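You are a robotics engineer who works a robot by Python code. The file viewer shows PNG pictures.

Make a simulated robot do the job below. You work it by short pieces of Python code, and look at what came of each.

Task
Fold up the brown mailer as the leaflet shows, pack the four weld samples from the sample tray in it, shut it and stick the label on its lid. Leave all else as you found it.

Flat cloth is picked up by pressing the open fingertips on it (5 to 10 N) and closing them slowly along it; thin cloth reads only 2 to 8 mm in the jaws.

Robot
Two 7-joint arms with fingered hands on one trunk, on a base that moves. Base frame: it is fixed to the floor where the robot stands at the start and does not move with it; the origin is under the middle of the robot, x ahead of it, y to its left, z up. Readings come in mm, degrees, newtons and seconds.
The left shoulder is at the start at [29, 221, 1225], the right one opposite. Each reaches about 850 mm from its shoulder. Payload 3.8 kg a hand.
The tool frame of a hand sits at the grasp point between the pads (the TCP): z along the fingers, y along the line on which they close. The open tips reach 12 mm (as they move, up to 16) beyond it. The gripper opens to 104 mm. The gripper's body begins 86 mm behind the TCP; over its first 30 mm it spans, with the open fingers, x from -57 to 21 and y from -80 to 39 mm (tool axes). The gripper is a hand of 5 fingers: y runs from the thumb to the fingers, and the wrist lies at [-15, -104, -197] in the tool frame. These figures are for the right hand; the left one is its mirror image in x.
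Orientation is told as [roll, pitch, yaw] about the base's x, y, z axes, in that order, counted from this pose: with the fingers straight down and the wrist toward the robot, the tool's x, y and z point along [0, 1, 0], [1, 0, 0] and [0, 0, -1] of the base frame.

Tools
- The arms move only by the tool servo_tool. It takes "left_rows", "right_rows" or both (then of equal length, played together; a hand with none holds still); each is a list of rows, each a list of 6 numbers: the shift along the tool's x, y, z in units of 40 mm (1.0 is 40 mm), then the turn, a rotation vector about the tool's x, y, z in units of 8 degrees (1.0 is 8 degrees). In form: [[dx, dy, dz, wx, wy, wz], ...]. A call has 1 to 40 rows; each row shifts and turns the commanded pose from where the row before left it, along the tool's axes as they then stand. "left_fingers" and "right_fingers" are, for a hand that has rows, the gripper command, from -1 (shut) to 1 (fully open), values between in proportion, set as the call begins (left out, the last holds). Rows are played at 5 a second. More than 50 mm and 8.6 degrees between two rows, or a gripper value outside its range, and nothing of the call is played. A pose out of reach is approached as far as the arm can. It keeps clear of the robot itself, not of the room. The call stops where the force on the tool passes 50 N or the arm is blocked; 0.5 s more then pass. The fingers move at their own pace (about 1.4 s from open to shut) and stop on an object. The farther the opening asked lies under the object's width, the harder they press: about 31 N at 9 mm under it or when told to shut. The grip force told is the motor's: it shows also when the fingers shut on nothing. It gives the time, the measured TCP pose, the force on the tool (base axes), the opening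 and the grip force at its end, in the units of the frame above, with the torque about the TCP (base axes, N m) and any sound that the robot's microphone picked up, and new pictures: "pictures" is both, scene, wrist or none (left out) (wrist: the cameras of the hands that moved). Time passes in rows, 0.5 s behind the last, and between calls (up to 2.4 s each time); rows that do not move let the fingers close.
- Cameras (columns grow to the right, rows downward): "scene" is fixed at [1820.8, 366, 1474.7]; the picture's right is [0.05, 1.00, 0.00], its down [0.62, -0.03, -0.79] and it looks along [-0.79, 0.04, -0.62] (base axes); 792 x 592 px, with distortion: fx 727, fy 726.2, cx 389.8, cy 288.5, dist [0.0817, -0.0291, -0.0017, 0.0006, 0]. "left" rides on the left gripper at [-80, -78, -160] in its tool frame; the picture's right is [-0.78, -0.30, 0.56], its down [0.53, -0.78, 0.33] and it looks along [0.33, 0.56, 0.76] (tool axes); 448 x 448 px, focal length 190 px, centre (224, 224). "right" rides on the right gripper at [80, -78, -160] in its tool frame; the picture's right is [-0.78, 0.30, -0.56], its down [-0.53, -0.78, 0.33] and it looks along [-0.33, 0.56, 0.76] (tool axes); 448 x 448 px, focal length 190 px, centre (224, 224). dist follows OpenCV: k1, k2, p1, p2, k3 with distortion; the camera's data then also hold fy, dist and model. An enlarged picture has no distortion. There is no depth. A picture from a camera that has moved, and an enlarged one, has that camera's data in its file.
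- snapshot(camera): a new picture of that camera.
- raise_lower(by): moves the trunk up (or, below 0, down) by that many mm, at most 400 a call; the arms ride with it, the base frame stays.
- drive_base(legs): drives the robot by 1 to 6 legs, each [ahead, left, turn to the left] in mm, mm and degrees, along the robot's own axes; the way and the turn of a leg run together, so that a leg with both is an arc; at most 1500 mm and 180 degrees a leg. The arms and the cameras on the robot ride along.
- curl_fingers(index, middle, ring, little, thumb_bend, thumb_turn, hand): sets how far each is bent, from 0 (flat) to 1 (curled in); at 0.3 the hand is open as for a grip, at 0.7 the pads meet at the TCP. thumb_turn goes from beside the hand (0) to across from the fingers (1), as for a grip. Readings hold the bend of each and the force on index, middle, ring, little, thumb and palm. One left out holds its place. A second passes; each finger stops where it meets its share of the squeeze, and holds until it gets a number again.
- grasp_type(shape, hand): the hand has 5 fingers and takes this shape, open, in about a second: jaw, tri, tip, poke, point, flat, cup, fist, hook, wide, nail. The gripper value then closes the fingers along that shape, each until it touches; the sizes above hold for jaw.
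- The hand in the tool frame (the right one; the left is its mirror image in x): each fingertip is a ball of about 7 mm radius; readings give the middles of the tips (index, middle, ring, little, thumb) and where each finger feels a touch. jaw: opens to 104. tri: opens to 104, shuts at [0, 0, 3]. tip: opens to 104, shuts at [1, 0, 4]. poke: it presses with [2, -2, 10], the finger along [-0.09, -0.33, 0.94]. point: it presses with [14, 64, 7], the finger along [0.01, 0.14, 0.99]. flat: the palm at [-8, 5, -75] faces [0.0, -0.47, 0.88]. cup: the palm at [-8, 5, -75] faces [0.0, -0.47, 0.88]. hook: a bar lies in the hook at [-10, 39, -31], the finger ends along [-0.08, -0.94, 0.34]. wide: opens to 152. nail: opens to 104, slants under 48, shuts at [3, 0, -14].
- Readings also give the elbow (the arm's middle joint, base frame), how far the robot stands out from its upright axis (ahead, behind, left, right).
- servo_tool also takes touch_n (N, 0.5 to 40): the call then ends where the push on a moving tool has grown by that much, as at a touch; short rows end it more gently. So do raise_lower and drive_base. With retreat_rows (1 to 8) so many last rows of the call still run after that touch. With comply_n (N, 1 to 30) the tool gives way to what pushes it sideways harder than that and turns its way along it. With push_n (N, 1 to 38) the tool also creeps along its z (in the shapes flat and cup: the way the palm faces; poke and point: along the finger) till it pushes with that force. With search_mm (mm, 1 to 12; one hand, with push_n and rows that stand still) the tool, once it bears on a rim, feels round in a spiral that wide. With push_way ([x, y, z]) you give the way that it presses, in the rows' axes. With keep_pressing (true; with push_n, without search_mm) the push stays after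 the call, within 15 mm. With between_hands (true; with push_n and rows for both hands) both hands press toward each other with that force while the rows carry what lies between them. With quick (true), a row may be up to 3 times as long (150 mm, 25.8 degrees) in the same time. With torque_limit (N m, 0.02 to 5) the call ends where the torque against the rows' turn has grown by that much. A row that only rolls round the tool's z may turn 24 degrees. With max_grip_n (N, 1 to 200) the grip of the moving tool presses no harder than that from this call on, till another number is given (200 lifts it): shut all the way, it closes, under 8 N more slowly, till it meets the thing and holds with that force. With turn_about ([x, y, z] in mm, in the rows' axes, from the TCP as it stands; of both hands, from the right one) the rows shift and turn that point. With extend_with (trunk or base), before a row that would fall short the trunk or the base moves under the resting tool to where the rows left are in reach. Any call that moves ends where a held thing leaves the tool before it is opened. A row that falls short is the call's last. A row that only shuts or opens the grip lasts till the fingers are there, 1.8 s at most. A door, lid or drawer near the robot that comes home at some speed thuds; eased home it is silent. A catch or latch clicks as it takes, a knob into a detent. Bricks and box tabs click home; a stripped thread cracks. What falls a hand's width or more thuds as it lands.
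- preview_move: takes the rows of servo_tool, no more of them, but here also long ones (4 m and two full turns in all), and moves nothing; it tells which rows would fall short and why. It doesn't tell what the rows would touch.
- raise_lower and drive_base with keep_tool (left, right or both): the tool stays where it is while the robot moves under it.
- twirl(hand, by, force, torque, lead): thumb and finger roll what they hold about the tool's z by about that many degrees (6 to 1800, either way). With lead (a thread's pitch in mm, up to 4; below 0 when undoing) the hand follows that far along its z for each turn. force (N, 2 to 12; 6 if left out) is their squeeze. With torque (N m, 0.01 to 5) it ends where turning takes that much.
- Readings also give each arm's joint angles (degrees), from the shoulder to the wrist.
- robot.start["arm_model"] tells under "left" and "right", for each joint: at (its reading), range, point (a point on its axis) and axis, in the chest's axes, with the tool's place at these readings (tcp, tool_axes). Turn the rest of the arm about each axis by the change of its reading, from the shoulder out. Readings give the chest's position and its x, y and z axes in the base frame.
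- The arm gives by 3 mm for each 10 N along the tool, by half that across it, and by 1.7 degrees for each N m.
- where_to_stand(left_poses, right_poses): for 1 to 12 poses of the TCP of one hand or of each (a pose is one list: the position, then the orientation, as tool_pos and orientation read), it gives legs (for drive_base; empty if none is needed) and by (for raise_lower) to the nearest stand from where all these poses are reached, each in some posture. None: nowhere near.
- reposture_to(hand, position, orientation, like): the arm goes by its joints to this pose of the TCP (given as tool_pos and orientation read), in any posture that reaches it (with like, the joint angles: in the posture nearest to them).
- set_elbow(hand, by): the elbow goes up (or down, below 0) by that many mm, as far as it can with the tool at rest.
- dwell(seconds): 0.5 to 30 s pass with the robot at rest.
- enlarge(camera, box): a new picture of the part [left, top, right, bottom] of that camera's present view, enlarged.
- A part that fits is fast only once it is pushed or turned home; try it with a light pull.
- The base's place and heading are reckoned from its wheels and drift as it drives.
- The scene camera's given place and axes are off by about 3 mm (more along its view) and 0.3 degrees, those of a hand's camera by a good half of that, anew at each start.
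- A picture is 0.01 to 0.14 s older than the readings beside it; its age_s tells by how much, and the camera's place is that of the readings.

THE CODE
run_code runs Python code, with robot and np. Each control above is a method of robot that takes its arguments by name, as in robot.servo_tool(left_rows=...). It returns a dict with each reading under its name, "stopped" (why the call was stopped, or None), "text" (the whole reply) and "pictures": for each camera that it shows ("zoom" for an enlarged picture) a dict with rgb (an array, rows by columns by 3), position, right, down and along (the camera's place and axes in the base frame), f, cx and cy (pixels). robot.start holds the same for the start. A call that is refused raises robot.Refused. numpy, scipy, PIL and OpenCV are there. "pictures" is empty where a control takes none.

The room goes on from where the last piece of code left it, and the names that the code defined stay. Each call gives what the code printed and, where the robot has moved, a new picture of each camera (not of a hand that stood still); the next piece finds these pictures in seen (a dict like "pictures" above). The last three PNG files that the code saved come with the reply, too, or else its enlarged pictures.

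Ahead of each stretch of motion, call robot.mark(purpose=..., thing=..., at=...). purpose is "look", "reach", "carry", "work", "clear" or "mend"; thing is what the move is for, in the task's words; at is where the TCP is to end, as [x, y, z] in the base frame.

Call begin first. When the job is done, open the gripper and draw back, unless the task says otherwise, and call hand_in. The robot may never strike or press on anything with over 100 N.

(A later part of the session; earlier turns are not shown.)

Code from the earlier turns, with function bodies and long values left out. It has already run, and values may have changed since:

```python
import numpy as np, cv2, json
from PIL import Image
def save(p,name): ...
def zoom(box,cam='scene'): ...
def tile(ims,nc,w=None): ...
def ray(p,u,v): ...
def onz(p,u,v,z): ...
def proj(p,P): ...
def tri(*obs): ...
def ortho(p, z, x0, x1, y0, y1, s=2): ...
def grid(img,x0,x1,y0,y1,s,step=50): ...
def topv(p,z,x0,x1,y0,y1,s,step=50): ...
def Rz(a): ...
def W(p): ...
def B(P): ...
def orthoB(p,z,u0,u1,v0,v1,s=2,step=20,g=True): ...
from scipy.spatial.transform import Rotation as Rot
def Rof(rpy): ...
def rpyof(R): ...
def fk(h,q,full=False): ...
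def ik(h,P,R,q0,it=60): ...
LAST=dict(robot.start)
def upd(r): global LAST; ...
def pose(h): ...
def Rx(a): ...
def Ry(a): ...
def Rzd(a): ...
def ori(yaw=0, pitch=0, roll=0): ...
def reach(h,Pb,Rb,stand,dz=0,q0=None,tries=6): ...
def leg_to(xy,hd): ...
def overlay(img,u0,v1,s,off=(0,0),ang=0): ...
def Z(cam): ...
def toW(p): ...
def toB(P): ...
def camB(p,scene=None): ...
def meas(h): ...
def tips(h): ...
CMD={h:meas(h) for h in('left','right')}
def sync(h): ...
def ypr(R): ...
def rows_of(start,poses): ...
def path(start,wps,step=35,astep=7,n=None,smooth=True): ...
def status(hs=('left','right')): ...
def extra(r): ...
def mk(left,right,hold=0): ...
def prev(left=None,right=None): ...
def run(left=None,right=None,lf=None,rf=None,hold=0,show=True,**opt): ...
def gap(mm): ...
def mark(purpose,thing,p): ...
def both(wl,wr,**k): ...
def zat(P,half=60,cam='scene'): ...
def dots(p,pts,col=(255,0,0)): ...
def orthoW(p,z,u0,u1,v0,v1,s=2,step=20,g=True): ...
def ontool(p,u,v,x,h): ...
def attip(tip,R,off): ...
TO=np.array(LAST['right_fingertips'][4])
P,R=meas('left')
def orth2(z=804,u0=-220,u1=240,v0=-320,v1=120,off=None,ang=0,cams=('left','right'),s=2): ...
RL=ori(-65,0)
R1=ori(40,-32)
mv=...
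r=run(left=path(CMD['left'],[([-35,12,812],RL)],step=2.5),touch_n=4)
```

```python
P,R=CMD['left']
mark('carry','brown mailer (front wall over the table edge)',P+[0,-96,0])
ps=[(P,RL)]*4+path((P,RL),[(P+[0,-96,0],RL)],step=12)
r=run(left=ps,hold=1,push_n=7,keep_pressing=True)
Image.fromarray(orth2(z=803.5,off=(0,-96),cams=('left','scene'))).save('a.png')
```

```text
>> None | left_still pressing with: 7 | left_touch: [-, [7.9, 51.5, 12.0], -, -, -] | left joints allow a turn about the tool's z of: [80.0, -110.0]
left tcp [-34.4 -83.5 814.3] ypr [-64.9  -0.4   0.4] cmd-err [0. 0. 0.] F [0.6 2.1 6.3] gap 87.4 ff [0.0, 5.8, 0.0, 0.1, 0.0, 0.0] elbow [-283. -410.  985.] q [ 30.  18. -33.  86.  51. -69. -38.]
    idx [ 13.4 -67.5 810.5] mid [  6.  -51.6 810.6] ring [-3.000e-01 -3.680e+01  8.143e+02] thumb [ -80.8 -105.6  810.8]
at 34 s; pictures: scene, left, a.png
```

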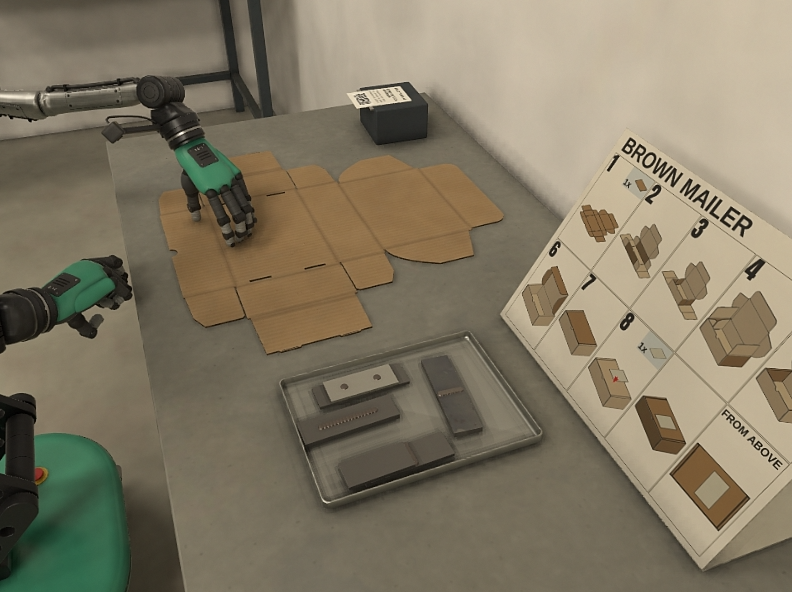

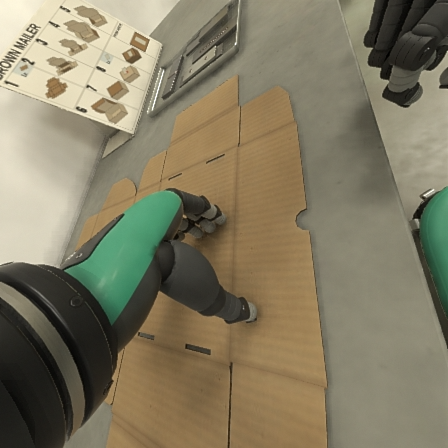

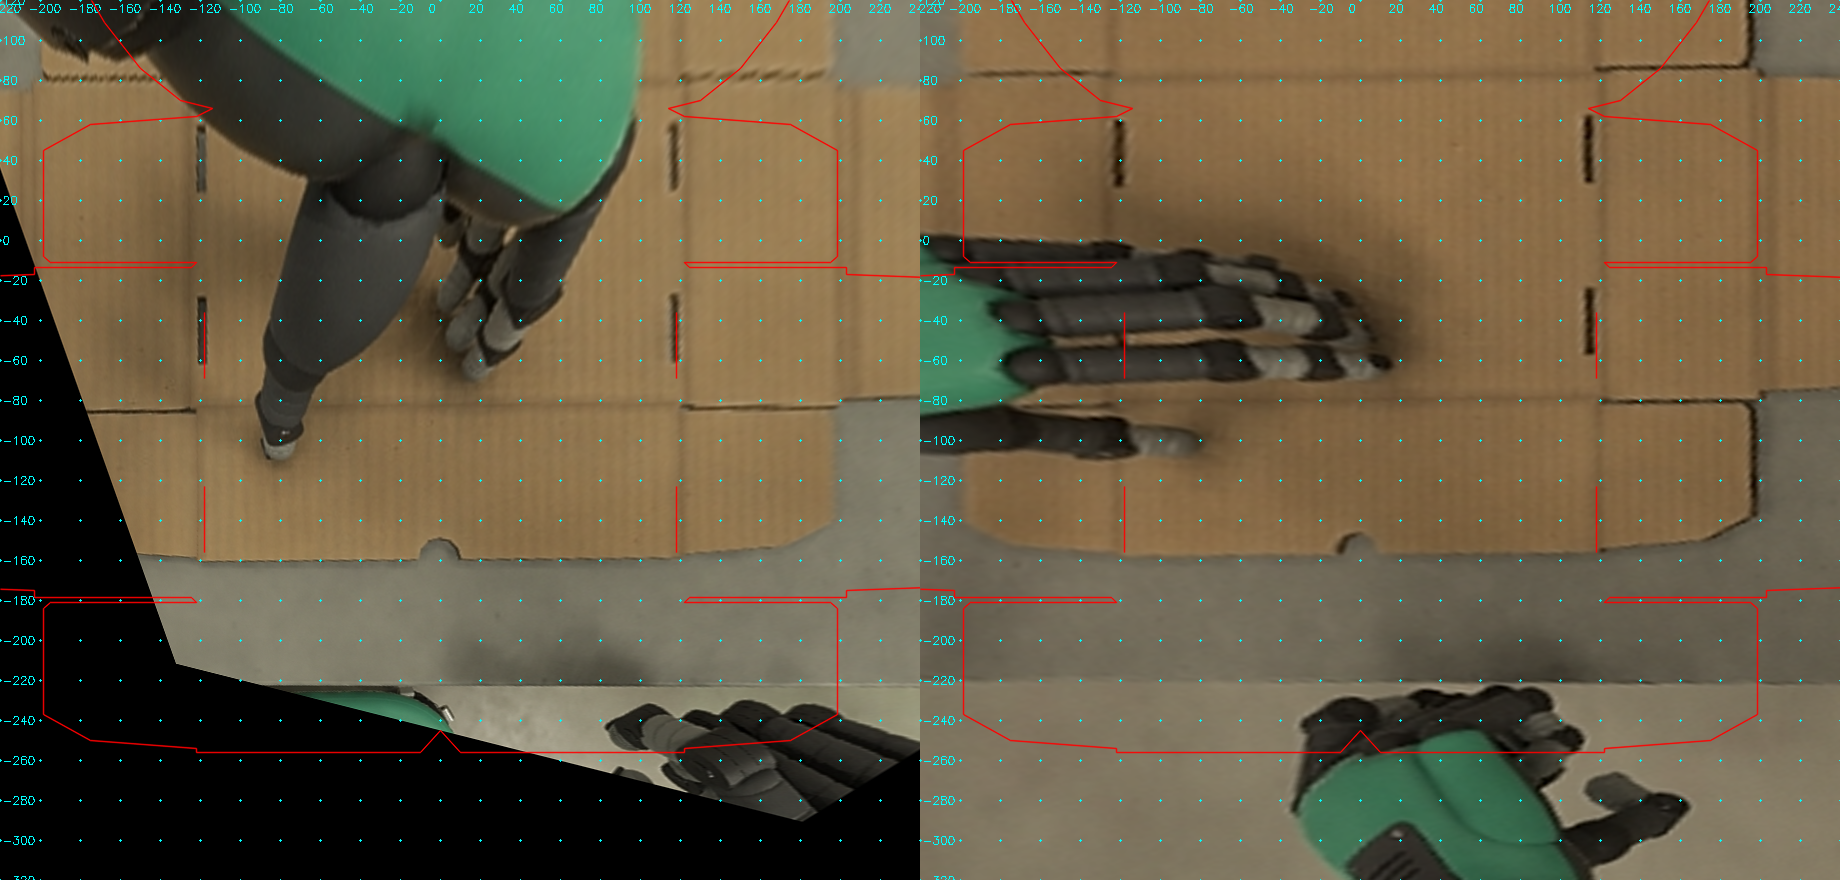

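```python
mark('mend','brown mailer (hold its base)',[-25,3,798])
r=run(left=path(CMD['left'],[([-33,-70,826],RL),([-25,3,826],RL)],step=25),lf=1,show=False)
r=upd(robot.grasp_type(shape='wide',hand='left')); print(r['left_fingertips'],r['left_bend'])
zt_=max(t[2] for t in r['left_fingertips'])+7.5; print(zt_)
a=([-25,3,803+zt_+5],RL)
r=run(left=path(CMD['left'],[a],step=8)+path(a,[([-25,3,803+zt_-4],RL)],step=2),touch_n=4)
print(r['left_fingertips'])
save(zat(meas('left')[0]+[0,0,20],50),'a.png')
```

```text
>> None | left joints allow a turn about the tool's z of: [20.0, -130.0]
[[-6.0, 80.8, -12.9], [11.1, 81.5, -12.5], [27.4, 79.4, -14.2], [44.6, 74.9, -34.2], [-0.7, -82.9, -14.9]] [0.15, 0.17, 0.16, 0.04, 0.0, 1.0]
-5.0
  >> stopped in row 6 (left hand): the force on the tool changed by as much as was asked; the commanded pose now lies on the row's line, as far along as the tool got | left_touch: [-, [11.4, 87.4, -6.5], -, -, -] | left joints allow a turn about the tool's z of: [20.0, -130.0] | stopped in row 6 (left hand): the force on the tool changed by as much as was asked; the commanded pose now lies on the row's line, as far along as the tool got
left tcp [-25.9   3.2 796.9] ypr [-64.8   0.2  -0.2] cmd-err [0. 0. 0.] F [-0.3 -0.   0.7] gap 152.1 ff [0.0, 0.8, 0.0, 0.0, 0.0, 0.0] elbow [-228. -339. 1029.] q [ 47.   7. -33.  53.  54. -64. -51.]
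    idx [ 51.   32.3 811.2] mid [ 44.2  48.4 809.6] ring [ 37.8  64.8 813.6] thumb [-102.1  -32.8  812.5]
[[-6.5, 81.9, -14.6], [11.0, 82.6, -13.0], [28.5, 83.8, -17.1], [46.3, 78.6, -37.9], [-0.2, -84.3, -15.3]]
at 38 s; pictures: scene, left, a.png
```

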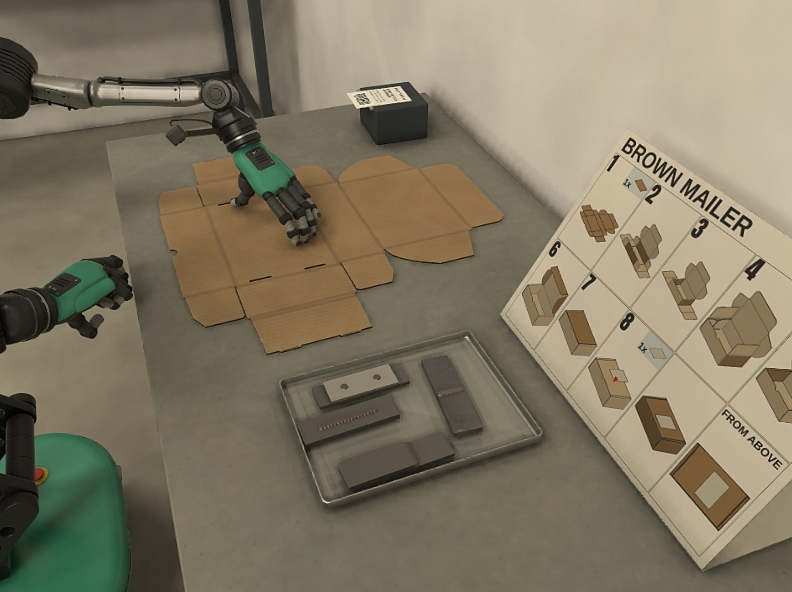

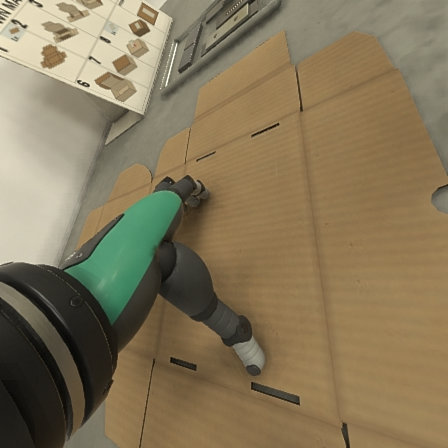

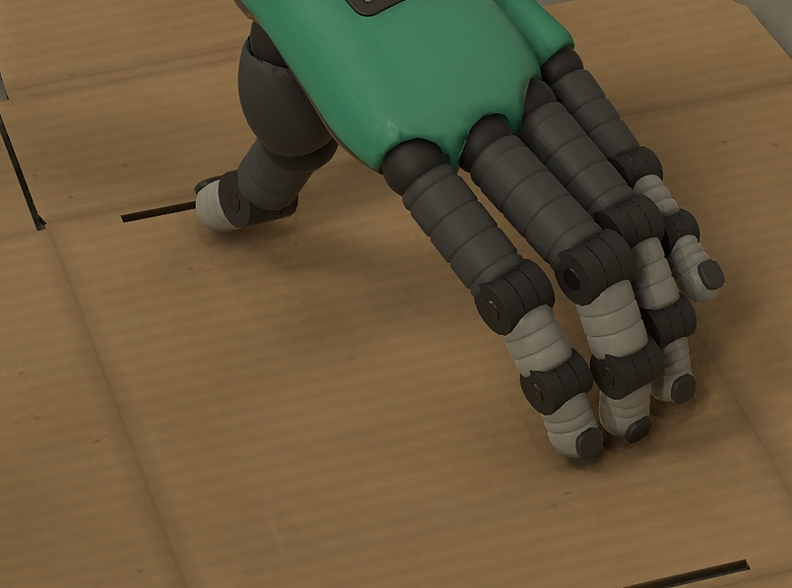

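```python
P,R=CMD['left']
RL=ori(-65,-0.5,7)
mid=tips('left')[1]; off=np.array(LAST['left_fingertips'][1])
tgt=attip(mid+[0,0,1.0],RL,off)
mark('work','brown mailer (hold its base)',tgt[0])
r=run(left=path(CMD['left'],[tgt],astep=2.5),hold=3,push_n=6,keep_pressing=True,push_way=[float(x) for x in R.T@[0,0,-1]])
print(r['left_fingertips'])
```

```text
>> None | left_mean force: [-1.07, -1.08, 5.5] | left_still pressing with: 6 | left_touch: [[-6.9, 83.5, -7.6], [6.6, 88.5, -7.5], -, -, [-0.5, -83.7, -8.1]] | right_mean force: [-0.04, -0.06, 0.01] | left joints allow a turn about the tool's z of: [30.0, -100.0]
left tcp [-26.4   3.5 795.6] ypr [-65.2  -0.2   6.9] cmd-err [0. 0. 0.] F [-0.7 -0.1  5.9] gap 152.1 ff [0.4, 4.2, 0.0, 0.0, 1.4, 0.0] elbow [-240. -354. 1017.] q [ 43.   9. -34.  61.  50. -60. -50.]
    idx [ 52.8  30.9 810. ] mid [ 44.6  46.6 810.1] ring [ 38.6  62.4 816.3] thumb [-102.1  -33.8  810.5]
[[-6.5, 83.4, -15.0], [11.0, 82.6, -13.0], [28.5, 83.8, -17.1], [46.3, 78.6, -37.9], [-0.2, -84.3, -15.3]]
at 40 s; pictures: scene, left
```

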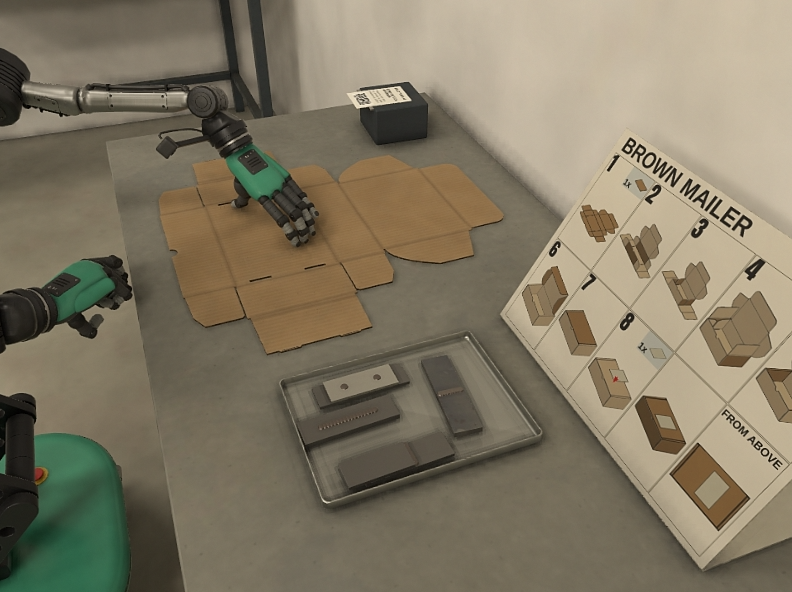

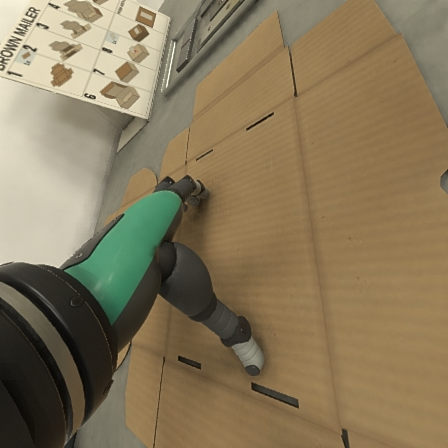

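```python
r=upd(robot.curl_fingers(middle=0.0,hand='left')); extra(r); print(r['left_fingertips'],r['left_bend'],r['left_finger forces'])
sync('left'); P,R=CMD['left']
mark('carry','brown mailer (front wall over the table edge)',P+[0,-96,0])
DOWN=lambda R:[float(x) for x in R.T@[0,0,-1]]
ps=[(P,RL)]*3+path((P,RL),[(P+[0,-30,0],RL)],step=10)
r=run(left=ps,push_n=5,keep_pressing=True,push_way=DOWN(R)); print(r['left_fingertips'])
```

```text
>> None | left_mean force: [-0.92, -0.68, 5.17] | left_touch: [[-7.0, 83.0, -9.8], -, -, -, [-0.7, -83.9, -9.3]] | right_mean force: [-0.24, 0.05, -0.25]
[[-6.5, 83.4, -15.0], [9.9, 97.9, -17.1], [28.5, 83.8, -17.1], [46.3, 78.6, -37.9], [-0.2, -84.3, -15.3]] [0.14, 0.06, 0.13, 0.0, 0.0, 1.0] [2.6, 0.0, 0.1, 0.1, 2.1, 0.0]
  >> None | left_still pressing with: 5 | left_touch: [[-7.8, 83.5, -9.1], -, -, -, [0.9, -84.2, -9.3]] | left joints allow a turn about the tool's z of: [50.0, -90.0]
left tcp [-26.5 -25.2 794.7] ypr [-65.4  -0.3   6.9] cmd-err [0. 0. 0.] F [0.5 2.2 5.2] gap 152.1 ff [1.3, 0.0, 0.0, 0.0, 3.5, 0.1] elbow [-256. -378.  996.] q [ 37.  12. -35.  71.  48. -61. -46.]
    idx [ 52.7   2.  809.2] mid [ 66.9  26.3 817.9] ring [ 38.7  33.5 815.5] thumb [-101.9  -60.2  809.7]
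[[-6.5, 83.4, -15.0], [10.6, 106.5, -21.5], [28.5, 83.8, -17.1], [46.3, 78.6, -37.9], [1.4, -83.1, -15.4]]
at 43 s; pictures: scene, left
```

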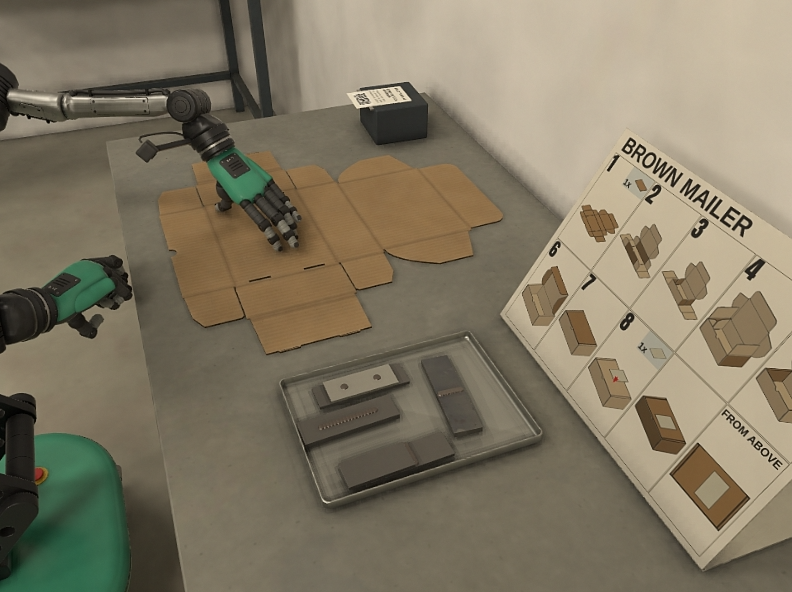

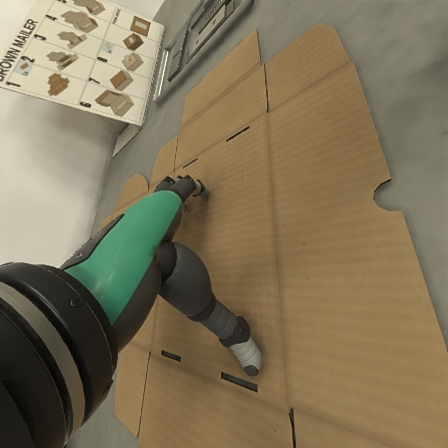

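```python
mark('reach','brown mailer (rear edges of its side flaps)',[245,-10,800])
r=upd(robot.grasp_type(shape='flat',hand='right')); print(r['right_fingertips'],r['right_bend'])
FO=np.array(r['right_fingertips'][1])
RL=ori(0,5); RR=ori(0,0)
LO=np.array([10.8,51.2,3.9])
wl=[([-40,-22,822],ori(-60,0,5)),([-150,20,850],ori(-25,3)),attip([-240,94,822],RL,LO)]
wr=[([120,-235,850],ori(28,-22)),([210,-80,850],ori(8,-5)),attip([243,95,822],RR,FO)]
mv=both(wl,wr,step=30,astep=6); prev(**mv)
r=run(**mv,lf=2*88/152-1); print(r['left_fingertips'],r['right_fingertips'])
```

```text
[[9.9, 92.4, -20.7], [-11.4, 103.6, -15.5], [-33.1, 93.5, -19.9], [-57.6, 67.3, -28.0], [47.2, 53.0, -46.4]] [0.04, 0.02, 0.04, 0.15, 0.34, 0.23]
every row is in reach
left fingertips at the last pose, as now bent (base frame): [[565.0, 249.0, 834.0], [541.0, 266.0, 839.0], [532.0, 239.0, 836.0], [517.0, 230.0, 857.0], [611.0, 89.0, 850.0]]
right fingertips at the last pose, as now bent (base frame): [[1003.0, 348.0, 827.0], [1019.0, 365.0, 822.0], [1043.0, 364.0, 827.0], [1074.0, 345.0, 836.0], [980.0, 300.0, 854.0]]
  >> None | left joints allow a turn about the tool's z of: [60.0, -80.0] | right joints allow a turn about the tool's z of: [110.0, -100.0]
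left tcp [-230.8   40.7  825.2] ypr [ 0.2  4.8 -0.3] cmd-err [-1.6 -2.6 -5.1] F [-0.3 -0.9  0. ] gap 90.0 ff [0.0, 0.0, 0.0, 0.1, 0.0, 0.0] elbow [-289. -371. 1010.] q [ 39.  18. -20.  69.  20. -67.  11.]
    idx [-225.1   91.5  816.8] mid [-241.5   91.2  816.6] ring [-258.7   92.1  821.3] thumb [-231.4  -11.7  826.5]
right tcp [232.8  -7.8 807.6] ypr [-0.   0.   0.1] cmd-err [1.2 0.8 1.1] F [-0.3  0.2  0.2] gap 95.7 ff [0.0, 0.0, 0.1, 0.0, 0.0, 0.0] elbow [ 427. -375. 1090.] q [ 53.  47. -70.  88.  34. -51.  53.]
    idx [220.6  88.1 832.3] mid [243.   98.8 827.7] ring [265.5  89.6 831.6] thumb [192.7  48.4 854.4]
[[-5.9, 51.3, 4.2], [10.5, 51.0, 4.3], [27.7, 51.6, -0.6], [43.5, 51.7, -16.7], [0.8, -52.4, 3.1]] [[12.2, 95.9, -24.7], [-10.2, 106.6, -20.1], [-32.7, 97.4, -24.1], [-55.2, 75.2, -36.0], [40.1, 56.2, -46.7]]
at 47 s; pictures: scene, right, left
```

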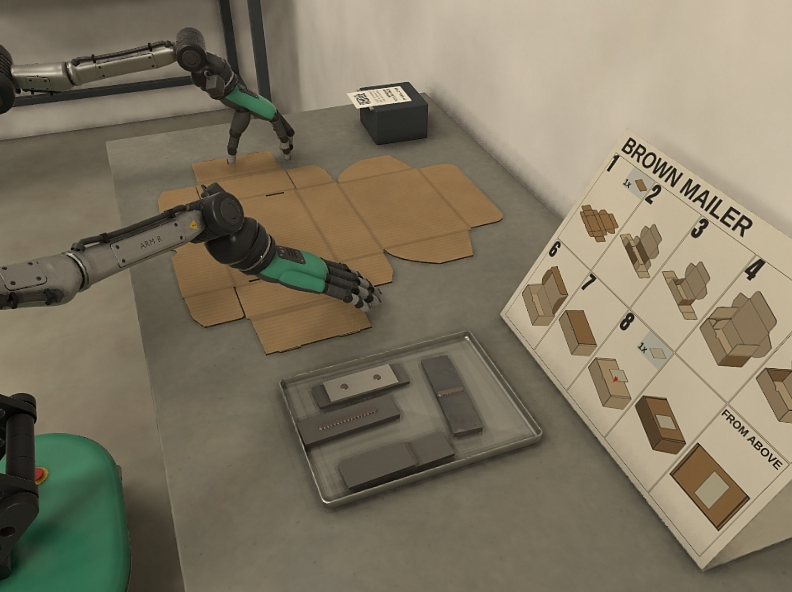

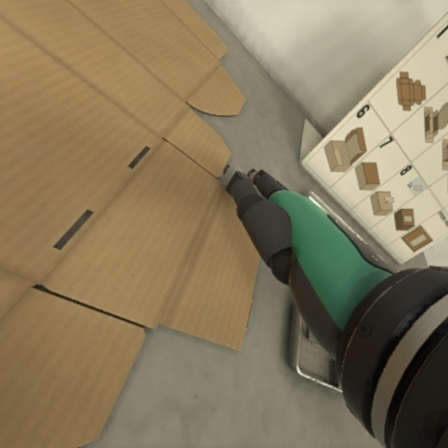

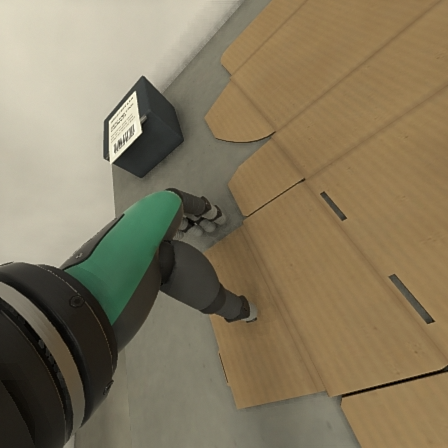

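```python
sync('left');sync('right')
FO=np.array(LAST['right_fingertips'][1]); LO=np.array(LAST['left_fingertips'][1])
l0=attip([-241,92,811],RL,LO); r0=attip([243,92,811],RR,FO)
mark('reach','brown mailer (rear edges of its side flaps)',r0[0])
r=run(**both([l0],[r0],step=8),show=False)
mark('carry','brown mailer (front part over the table edge)',r0[0]+[0,-190,0])
d=np.array([0,-58,0])
mv=dict(left=[l0]*4+path(l0,[(l0[0]+d,RL)],step=8),right=[r0]*4+path(r0,[(r0[0]+d,RR)],step=8))
r=run(**mv,push_n=1.5,push_way=[0,0,1])
```

```text
>> None | left joints allow a turn about the tool's z of: [60.0, -80.0] | right joints allow a turn about the tool's z of: [110.0, -100.0]
  >> None | left_touch: [[-5.7, 48.9, 10.3], [11.2, 48.2, 10.1], -, -, -] | right_touch: [-, [-10.9, 104.5, -16.1], -, -, -] | left joints allow a turn about the tool's z of: [90.0, -110.0] | right joints allow a turn about the tool's z of: [160.0, -40.0]
left tcp [-229.9  -16.5  816.2] ypr [0.1 5.1 0.1] cmd-err [0. 0. 0.] F [0.4 0.5 1. ] gap 89.3 ff [0.7, 0.4, 0.0, 0.0, 0.0, 0.0] elbow [-310. -421.  988.] q [ 27.  22. -18.  85.  20. -70.  15.]
    idx [-224.1   34.3  807.4] mid [-240.5   33.9  807.4] ring [-257.7   34.9  812.3] thumb [-230.6  -68.9  817.8]
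right tcp [232.1 -72.8 784.6] ypr [-0.1 -0.3 -0.1] cmd-err [0. 0. 0.] F [-0.4  1.2  1.6] gap 95.7 ff [0.1, 1.8, 0.0, 0.0, 0.0, 0.1] elbow [ 457. -412. 1084.] q [ 45.  54. -70. 100.  25. -52.  62.]
    idx [220.1  23.  809.8] mid [243.3  34.1 804.7] ring [265.8  25.1 808.9] thumb [192.  -16.8 831.5]
at 51 s; pictures: scene, right, left
```

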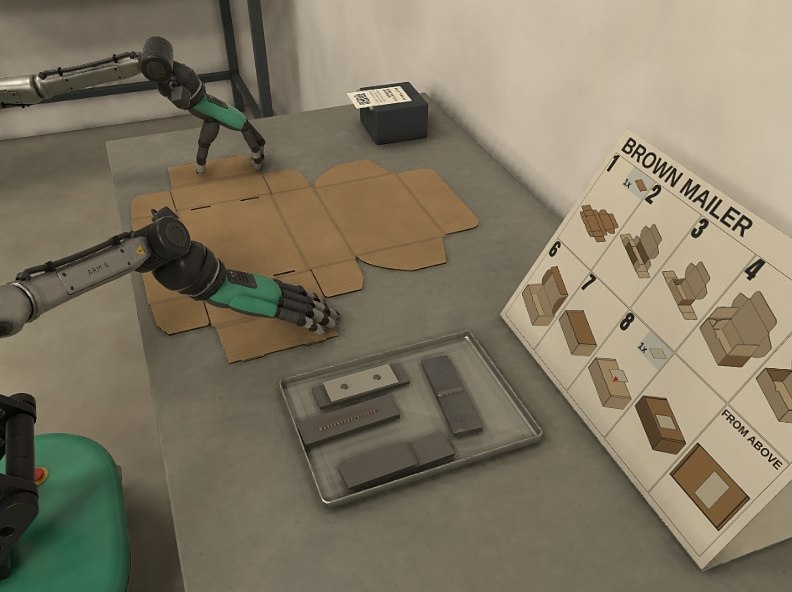

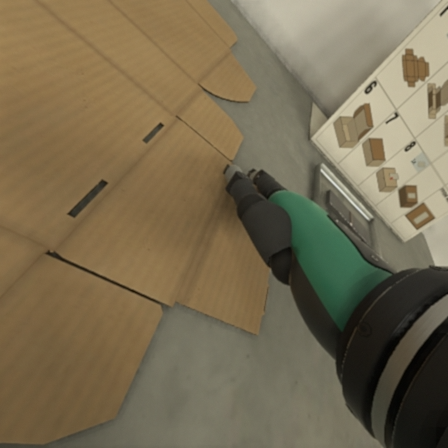

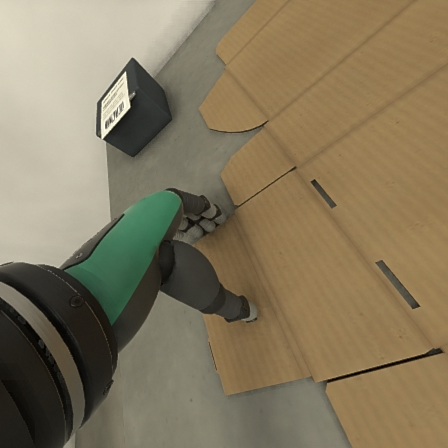

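```python
sc=camB(seen['scene'],True)
for (u,v) in [(38,410),(36,505)]:
    o,d=ray(sc,u,v); print([np.round(o+d*(x-o[0])/d[0]) for x in (-110,15,150)])
d=np.array([0,-139,0])
mv=both([(CMD['left'][0]+d,RL)],[(CMD['right'][0]+d,RR)],step=12); prev(**mv)
r=run(**mv,push_n=1.5,push_way=[0,0,1])
Image.fromarray(orth2(z=803,u0=-300,u1=300,v0=-380,v1=240,off=(0,-188),cams=('left','right','scene'),s=1.1)).save('a.png')
```

```text
[array([-110., -444.,  447.]), array([  15., -414.,  562.]), array([ 150., -382.,  686.])]
[array([-110., -515.,  193.]), array([  15., -477.,  337.]), array([ 150., -436.,  492.])]
every row is in reach
left fingertips at the last pose, as now bent (base frame): [[637.0, 31.0, 809.0], [621.0, 26.0, 809.0], [604.0, 22.0, 813.0], [590.0, 17.0, 829.0], [663.0, -68.0, 819.0]]
right fingertips at the last pose, as now bent (base frame): [[1063.0, 158.0, 810.0], [1082.0, 175.0, 805.0], [1105.0, 174.0, 809.0], [1133.0, 159.0, 821.0], [1049.0, 112.0, 832.0]]
  >> None | left_touch: [-, [8.7, 50.5, 10.9], -, -, -] | right_touch: [-, [-11.1, 105.3, -13.6], -, -, -] | left joints allow a turn about the tool's z of: [210.0, -100.0] | right joints allow a turn about the tool's z of: [110.0, -40.0]
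left tcp [-230.1 -154.   819.2] ypr [0.2 5.1 0.1] cmd-err [0. 0. 0.] F [ 0.3 -0.1  1.2] gap 88.8 ff [0.1, 1.2, 0.0, 0.0, 0.0, 0.1] elbow [-353. -547.  972.] q [ -1.  31. -11. 117.  18. -74.  22.]
    idx [-224.4 -103.3  810.4] mid [-241.1 -104.2  810.5] ring [-258.  -102.7  815.3] thumb [-230.7 -206.5  820.8]
right tcp [ 233.1 -210.4  786.7] ypr [-0.1 -0.2 -0.1] cmd-err [0. 0. 0.] F [-0.8  0.2  2.5] gap 95.7 ff [0.1, 1.9, 0.1, 0.0, 0.1, 0.0] elbow [ 501. -484. 1116.] q [ 29.  70. -70. 126.   8. -56.  80.]
    idx [ 221.  -114.6  811.7] mid [ 244.8 -104.7  806.1] ring [ 266.8 -112.5  810.8] thumb [ 193.  -154.3  833.5]
at 54 s; pictures: scene, right, left, a.png
```

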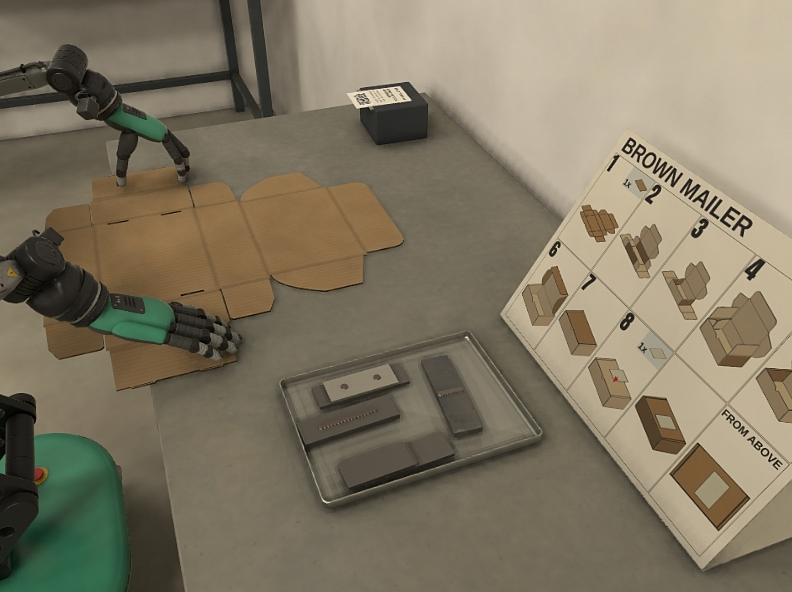

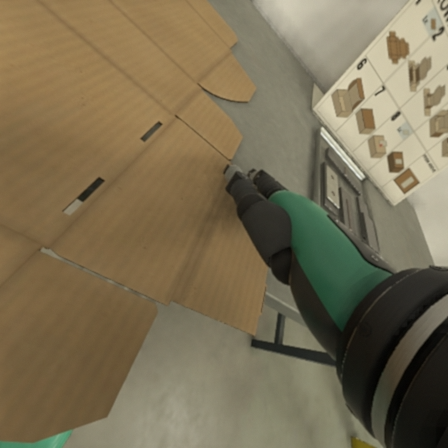

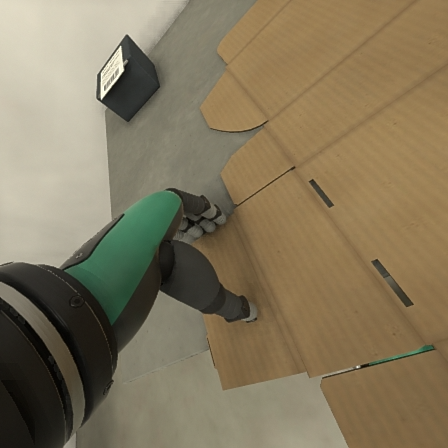

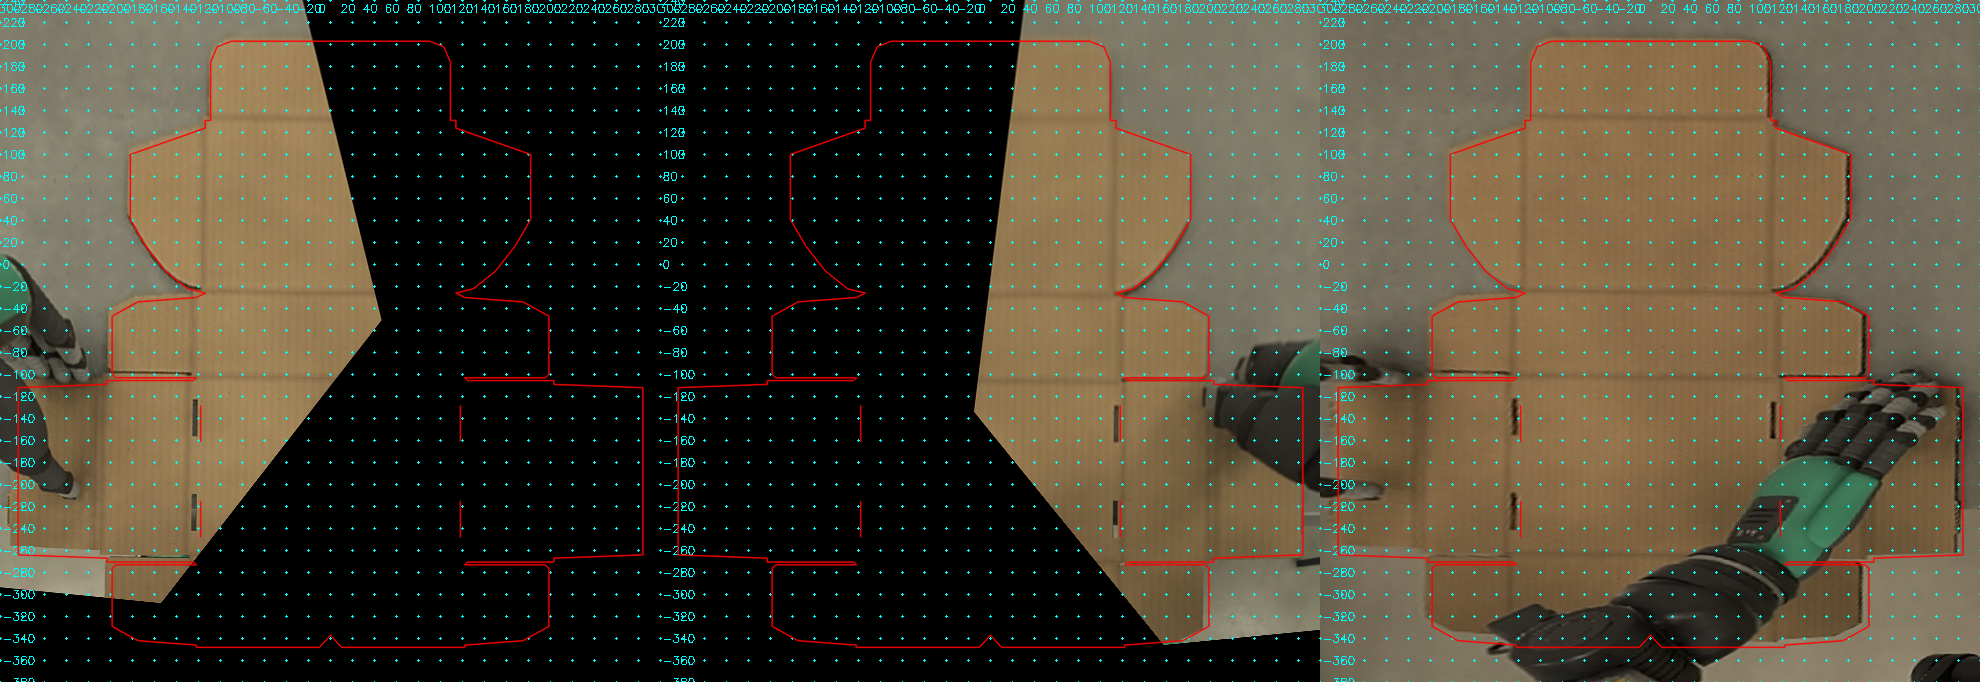

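```python
OFF=np.array([-4.5,-185.0])
mark('reach','back wall and lid of the mailer',[280,-10,830])
RL=ori(-20,-11); RR=ori(55,-15)
LT=np.array([0.5,-55.5,2.7]); IO=np.array(LAST['right_fingertips'][0])
wl=[(CMD['left'][0]+[10,-5,22],ori(-2,3)),([-130,-190,850],ori(-12,-5)),attip([-50,-255,826],RL,LT)]
wr=[(CMD['right'][0]+[2,10,25],ori(3,-1)),attip([235,-45,850],ori(30,-8),IO),attip([212,30,840],RR,IO)]
mv=both(wl,wr,step=30,astep=6); prev(**mv)
r=run(**mv,lf=2*96/152-1,show=False)
r=upd(robot.curl_fingers(thumb_turn=0.0,thumb_bend=0.1,hand='right')); sync('left');sync('right'); status()
print(r['left_fingertips'],r['right_fingertips'],r['right_bend'])
```

```text
every row is in reach
left fingertips at the last pose, as now bent (base frame): [[860.0, 45.0, 845.0], [843.0, 44.0, 845.0], [826.0, 46.0, 849.0], [811.0, 43.0, 864.0], [850.0, -56.0, 826.0]]
right fingertips at the last pose, as now bent (base frame): [[1009.0, 293.0, 837.0], [1005.0, 318.0, 834.0], [1020.0, 336.0, 836.0], [1050.0, 350.0, 842.0], [1042.0, 254.0, 849.0]]
  >> None | left joints allow a turn about the tool's z of: [260.0, -30.0] | right joints allow a turn about the tool's z of: [20.0, -30.0]
left tcp [ -30.1 -206.6  839. ] ypr [-20.3 -11.   -0.1] cmd-err [0. 0. 0.] F [ 0.2  1.1 -0.4] gap 94.0 ff [0.0, 0.0, 0.1, 0.0, 0.0, 0.0] elbow [-299. -581.  948.] q [ -7.  21. -34. 128.  -5. -61.  22.]
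    idx [  -4.7 -156.6  845.4] mid [ -21.7 -151.2  845.9] ring [ -37.6 -145.1  849.3] thumb [ -49.4 -258.1  826.5]
right tcp [290.2 -10.4 788.3] ypr [ 55.1 -14.9   0.4] cmd-err [0. 0. 0.] F [-0.3  0.1  0.1] gap 131.2 ff [0.1, 0.1, 0.0, 0.1, 0.0, 0.0] elbow [ 434. -385. 1086.] q [ 49.  48. -63.  58. 127. -44. -82.]
    idx [212.5  29.1 836.9] mid [217.3  54.  834.6] ring [236.6  67.9 836.2] thumb [ 252.6 -110.   854.9]
[[-6.5, 56.0, 4.4], [11.3, 55.2, 3.7], [28.4, 56.1, 0.4], [42.7, 54.5, -18.0], [0.2, -56.3, 1.8]] [[12.2, 95.9, -24.7], [-11.0, 105.3, -20.0], [-33.5, 98.1, -23.7], [-55.2, 75.2, -36.0], [103.6, -8.1, -70.4]] [0.01, 0.0, 0.0, 0.01, 0.33, 0.0]
at 58 s; pictures: scene, right, left
```

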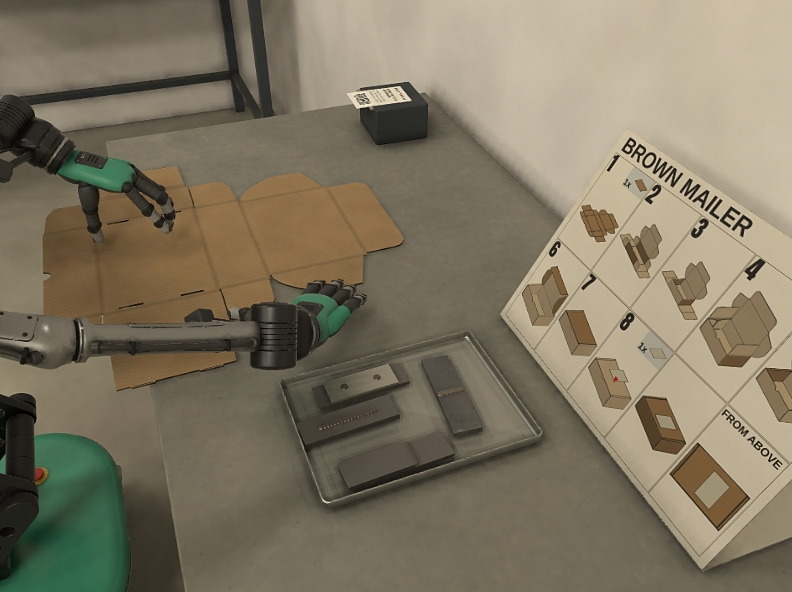

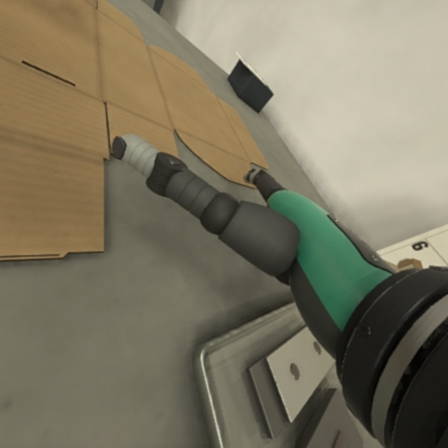

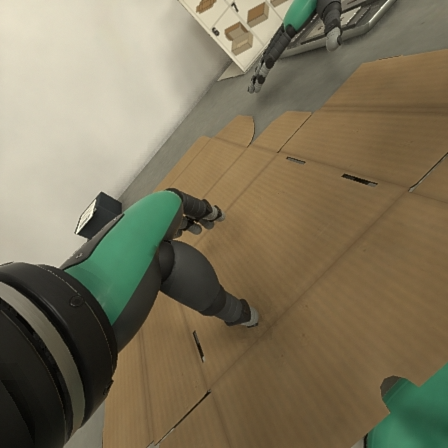

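```python
LT=np.array(LAST['left_fingertips'][4])
a=attip([-50,-257,816],RL,LT); b=attip([-50,-257,806],RL,LT)
mark('work','brown mailer (tip it over the table edge)',b[0])
r=run(left=path(CMD['left'],[a],step=10)+path(a,[b],step=1.5))
save(zat([100,-60,830],110),'a.png')
```

```text
>> None | left_touch: [-, -, -, -, [-2.3, -61.1, 9.1]] | left joints allow a turn about the tool's z of: [260.0, -30.0]
left tcp [ -31.  -205.7  821. ] ypr [-19.8 -10.7   0. ] cmd-err [ 0.  -0.3  2.5] F [-0.4 -0.3  2.6] gap 93.4 ff [0.0, 0.1, 0.0, 0.0, 3.4, 0.1] elbow [-300. -588.  950.] q [ -8.  21. -34. 125.  -6. -58.  23.]
    idx [  -6.  -155.4  827.1] mid [ -23.  -150.2  827.6] ring [ -39.  -144.2  831. ] thumb [ -49.8 -257.4  808.8]
at 60 s; pictures: scene, right, left, a.png
```

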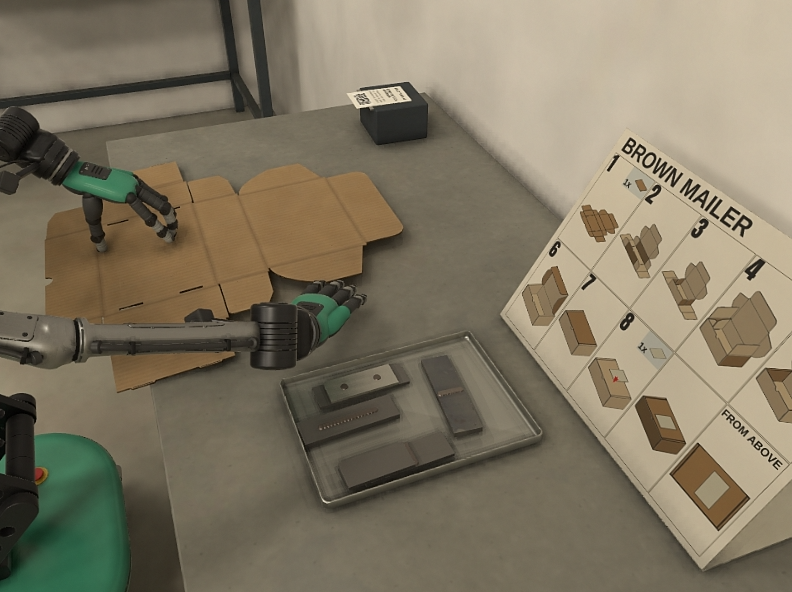

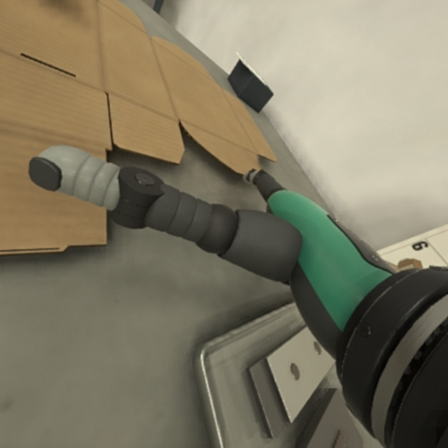

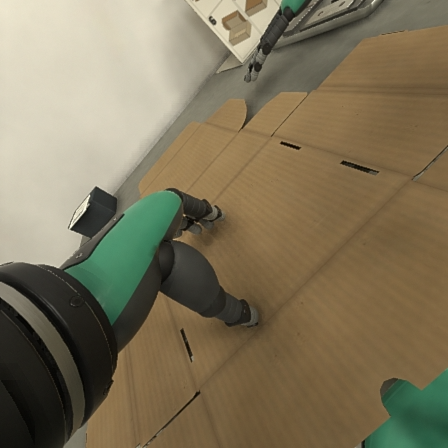

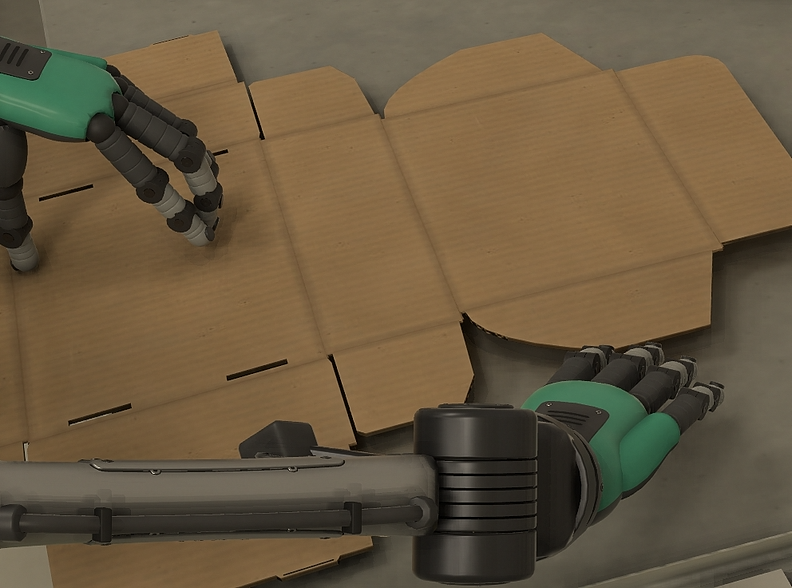

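```python
status(['right']); print(LAST['right_fingertips'])
def hinge(p,axis,deg):
    R=Rot.from_rotvec(np.array(axis,float)*np.radians(deg)).as_matrix(); T=np.eye(4);T[:3,:3]=R;p=np.array([p[0],p[1],0.]);T[:3,3]=p-R@p; return T
DEF=dict(u=-4.5,v=-185,z=804,yaw=-0.6,tilt=0,front=0,back=0,lid=0,tuck=0,efR=0,efL=0,ebR=0,ebL=0,sR=0,sL=0,iR=0,iL=0,wR=0,wL=0)
def model(m):
    m={**DEF,**m}; T0=np.eye(4);T0[:3,:3]=Rzd(m['yaw']);T0[:3,3]=[m['u'],m['v'],m['z']]
    T0=T0@hinge((0,-223-m['v']),(1,0,0),m['tilt'])
    Pn={}
    Pn['base']=(T0,[(-124,-81),(124,-81),(124,81),(-124,81)])
    Tf=T0@hinge((0,-81),(-1,0,0),m['front']);Tb=T0@hinge((0,81),(1,0,0),m['back']);Tl=Tb@hinge((0,160),(1,0,0),m['lid']);Tt=Tl@hinge((0,318),(1,0,0),m['tuck'])
    Pn['front']=(Tf,[(-121.5,-81),(121.5,-81),(121.5,-159),(10,-159),(0,-149),(-10,-159),(-121.5,-159)])
    Pn['back']=(Tb,[(-121.5,81),(121.5,81),(121.5,160),(-121.5,160)])
    Pn['lid']=(Tl,[(-114,160),(114,160),(114,318),(-114,318)])
    Pn['tuck']=(Tt,[(-109,318),(109,318),(109,371),(103,385),(90,390),(-90,390),(-103,385),(-109,371)])
    for s,n in((1,'R'),(-1,'L')):
        mir=lambda L:[(s*a,b) for a,b in L]; ax=(0,-s,0)
        ear=[(121.5,85),(194,85),(197.5,88),(197.5,141),(174,154),(121.5,157.5)]
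        Pn['eb'+n]=(Tb@hinge((s*121.5,0),ax,m['eb'+n]),mir(ear))
        Pn['ef'+n]=(Tf@hinge((s*121.5,0),ax,m['ef'+n]),mir([(a,-b) for a,b in ear]))
        Ts=T0@hinge((s*124,0),ax,m['s'+n]); Pn['s'+n]=(Ts,mir([(124,-82),(202,-82),(202,82),(124,82)]))
        Tg=Ts@hinge((s*202,0),ax,m['i'+n]/2); Ti=Tg@hinge((s*208.5,0),ax,m['i'+n]/2)
        Pn['i'+n]=(Ti,mir([(208.5,-79),(283,-76),(283,-57),(286,-55),(286,-30),(283,-28),(283,28),(286,30),(286,55),(283,57),(283,76),(208.5,79)]))
        Pn['w'+n]=(Tl@hinge((s*114,0),ax,m['w'+n]),mir([(114,162),(130,166),(150,182),(168,205),(181.5,229),(181.5,287),(114,311)]))
    return {k:(np.c_[np.array(L,float),np.zeros(len(L)),np.ones(len(L))]@T.T)[:,:3] for k,(T,L) in Pn.items()},{k:T for k,(T,L) in Pn.items()}
def draw(p,m,only=None,col=(255,0,0),scale=1):
    img=np.ascontiguousarray(p['rgb'].copy())
    if scale!=1: img=cv2.resize(img,None,fx=scale,fy=scale,interpolation=cv2.INTER_CUBIC)
    for k,V in model(m)[0].items():
        if only and k not in only: continue
        for a,b in zip(V,np.roll(V,-1,0)):
            uv=proj(p,np.linspace(a,b,6))
            if (np.abs(uv)<5000).all(): cv2.polylines(img,[np.round(((uv+0.5)*scale-0.5)*16).astype(np.int32)],False,col,1,cv2.LINE_AA,4)
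    return img
from scipy.optimize import least_squares
def pt(m,panel,a,b,c=0): return (model(m)[1][panel]@np.array([a,b,c,1.]))[:3]
def fit(m,free,obs):
    m={**DEF,**m}
    def res(x):
        mm={**m,**dict(zip(free,x))}; T=model(mm)[1]
        return np.concatenate([(proj(p,(T[k]@np.array([a,b,0,1.]))[:3])[0]-[u,v])*np.linalg.norm(np.array(p['position'])-[0,-150,850])/p['f'] for p,k,a,b,u,v in obs])
    s=least_squares(res,[m[k] for k in free]); out={**m,**dict(zip(free,[round(float(x),1) for x in s.x]))}
    print({k:out[k] for k in free},'res mm',s.fun.round(1)); return out
zz=zat([100,-60,830],110)
M=fit({},['u','v','tilt','back','lid'],[(zz,'base',118,43.5,257,369),(zz,'base',118,-43.5,99,414),(zz,'base',-118,-43.5,66,192),(zz,'lid',114,160,465,315),(zz,'lid',-114,160,383,117),(zz,'lid',114,318,722,246),(zz,'lid',-114,318,614,70)])
print(pt(M,'wR',181.5,229),pt(M,'wR',181.5,287),pt(M,'ebR',197,141))
Image.fromarray(draw(zz,M)).save('a.png')
```

```text
right tcp [290.1 -10.5 788.2] ypr [ 55.1 -14.9   0.4] cmd-err [-0.  -0.1 -0.1] F [ 0.1 -0.4 -0.1] gap 165.3 ff [0.0, 0.0, 0.0, 0.1, 0.0, 0.1] elbow [ 434. -385. 1086.] q [ 49.  48. -63.  58. 127. -44. -82.]
    idx [212.5  29.  836.8] mid [217.3  53.9 834.5] ring [236.6  67.9 836.1] thumb [ 281.4 -135.9  862.7]
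[[12.2, 95.9, -24.7], [-11.0, 105.3, -20.0], [-33.5, 98.1, -23.7], [-55.2, 75.2, -36.0], [108.4, -43.2, -87.8]]
{'u': -4.4, 'v': -182.8, 'tilt': 4.9, 'back': -3.8, 'lid': 1.4} res mm [ 1.1 -0.3  0.2  0.1 -1.2 -0.3 -1.2 -1.  -0.4  1.4  1.7  1.1 -0.5 -1.2]
[179.48260816  43.7636621  818.87886676] [180.08939356 101.7052818  821.40879123] [194.06096566 -44.32465507 815.50437763]
at 60 s; pictures: a.png
```

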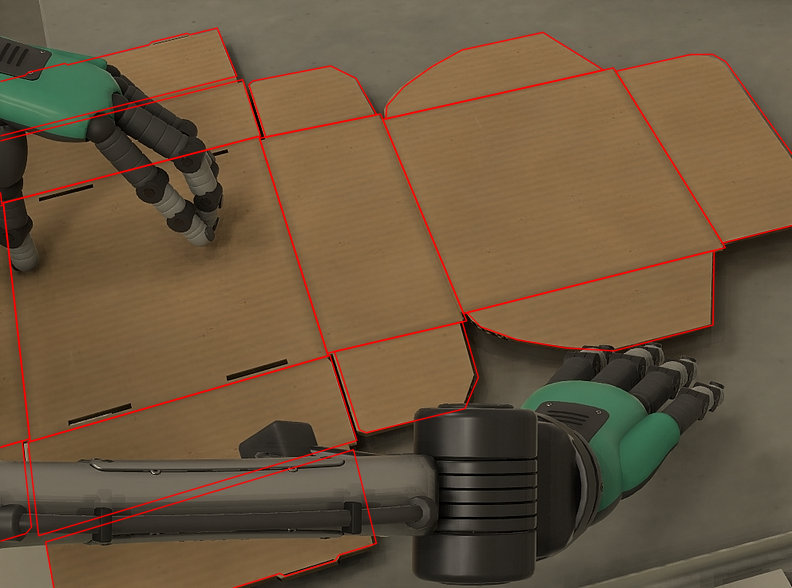

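```python
RL2=ori(-20,-15)
b=attip([-50,-257,801.5],RL2,LT)
r=run(left=path(CMD['left'],[b],n=5))
zz=zat([100,-60,830],110); save(zz,'a.png')
```

```text
>> None | left_touch: [-, -, -, -, [4.2, -60.1, 8.3]] | left joints allow a turn about the tool's z of: [290.0, -30.0]
left tcp [ -31.3 -206.3  818.3] ypr [-19.9 -14.7  -0.2] cmd-err [0.1 0.1 0.5] F [-0.9 -2.4  3.5] gap 92.0 ff [0.0, 0.0, 0.0, 0.0, 3.6, 0.1] elbow [-302. -598.  950.] q [-10.  22. -33. 125.  -9. -52.  24.]
    idx [  -6.3 -156.5  828.3] mid [ -23.4 -151.3  828.7] ring [ -39.5 -145.5  832.1] thumb [ -49.1 -256.4  802.8]
at 61 s; pictures: scene, left, a.png
```

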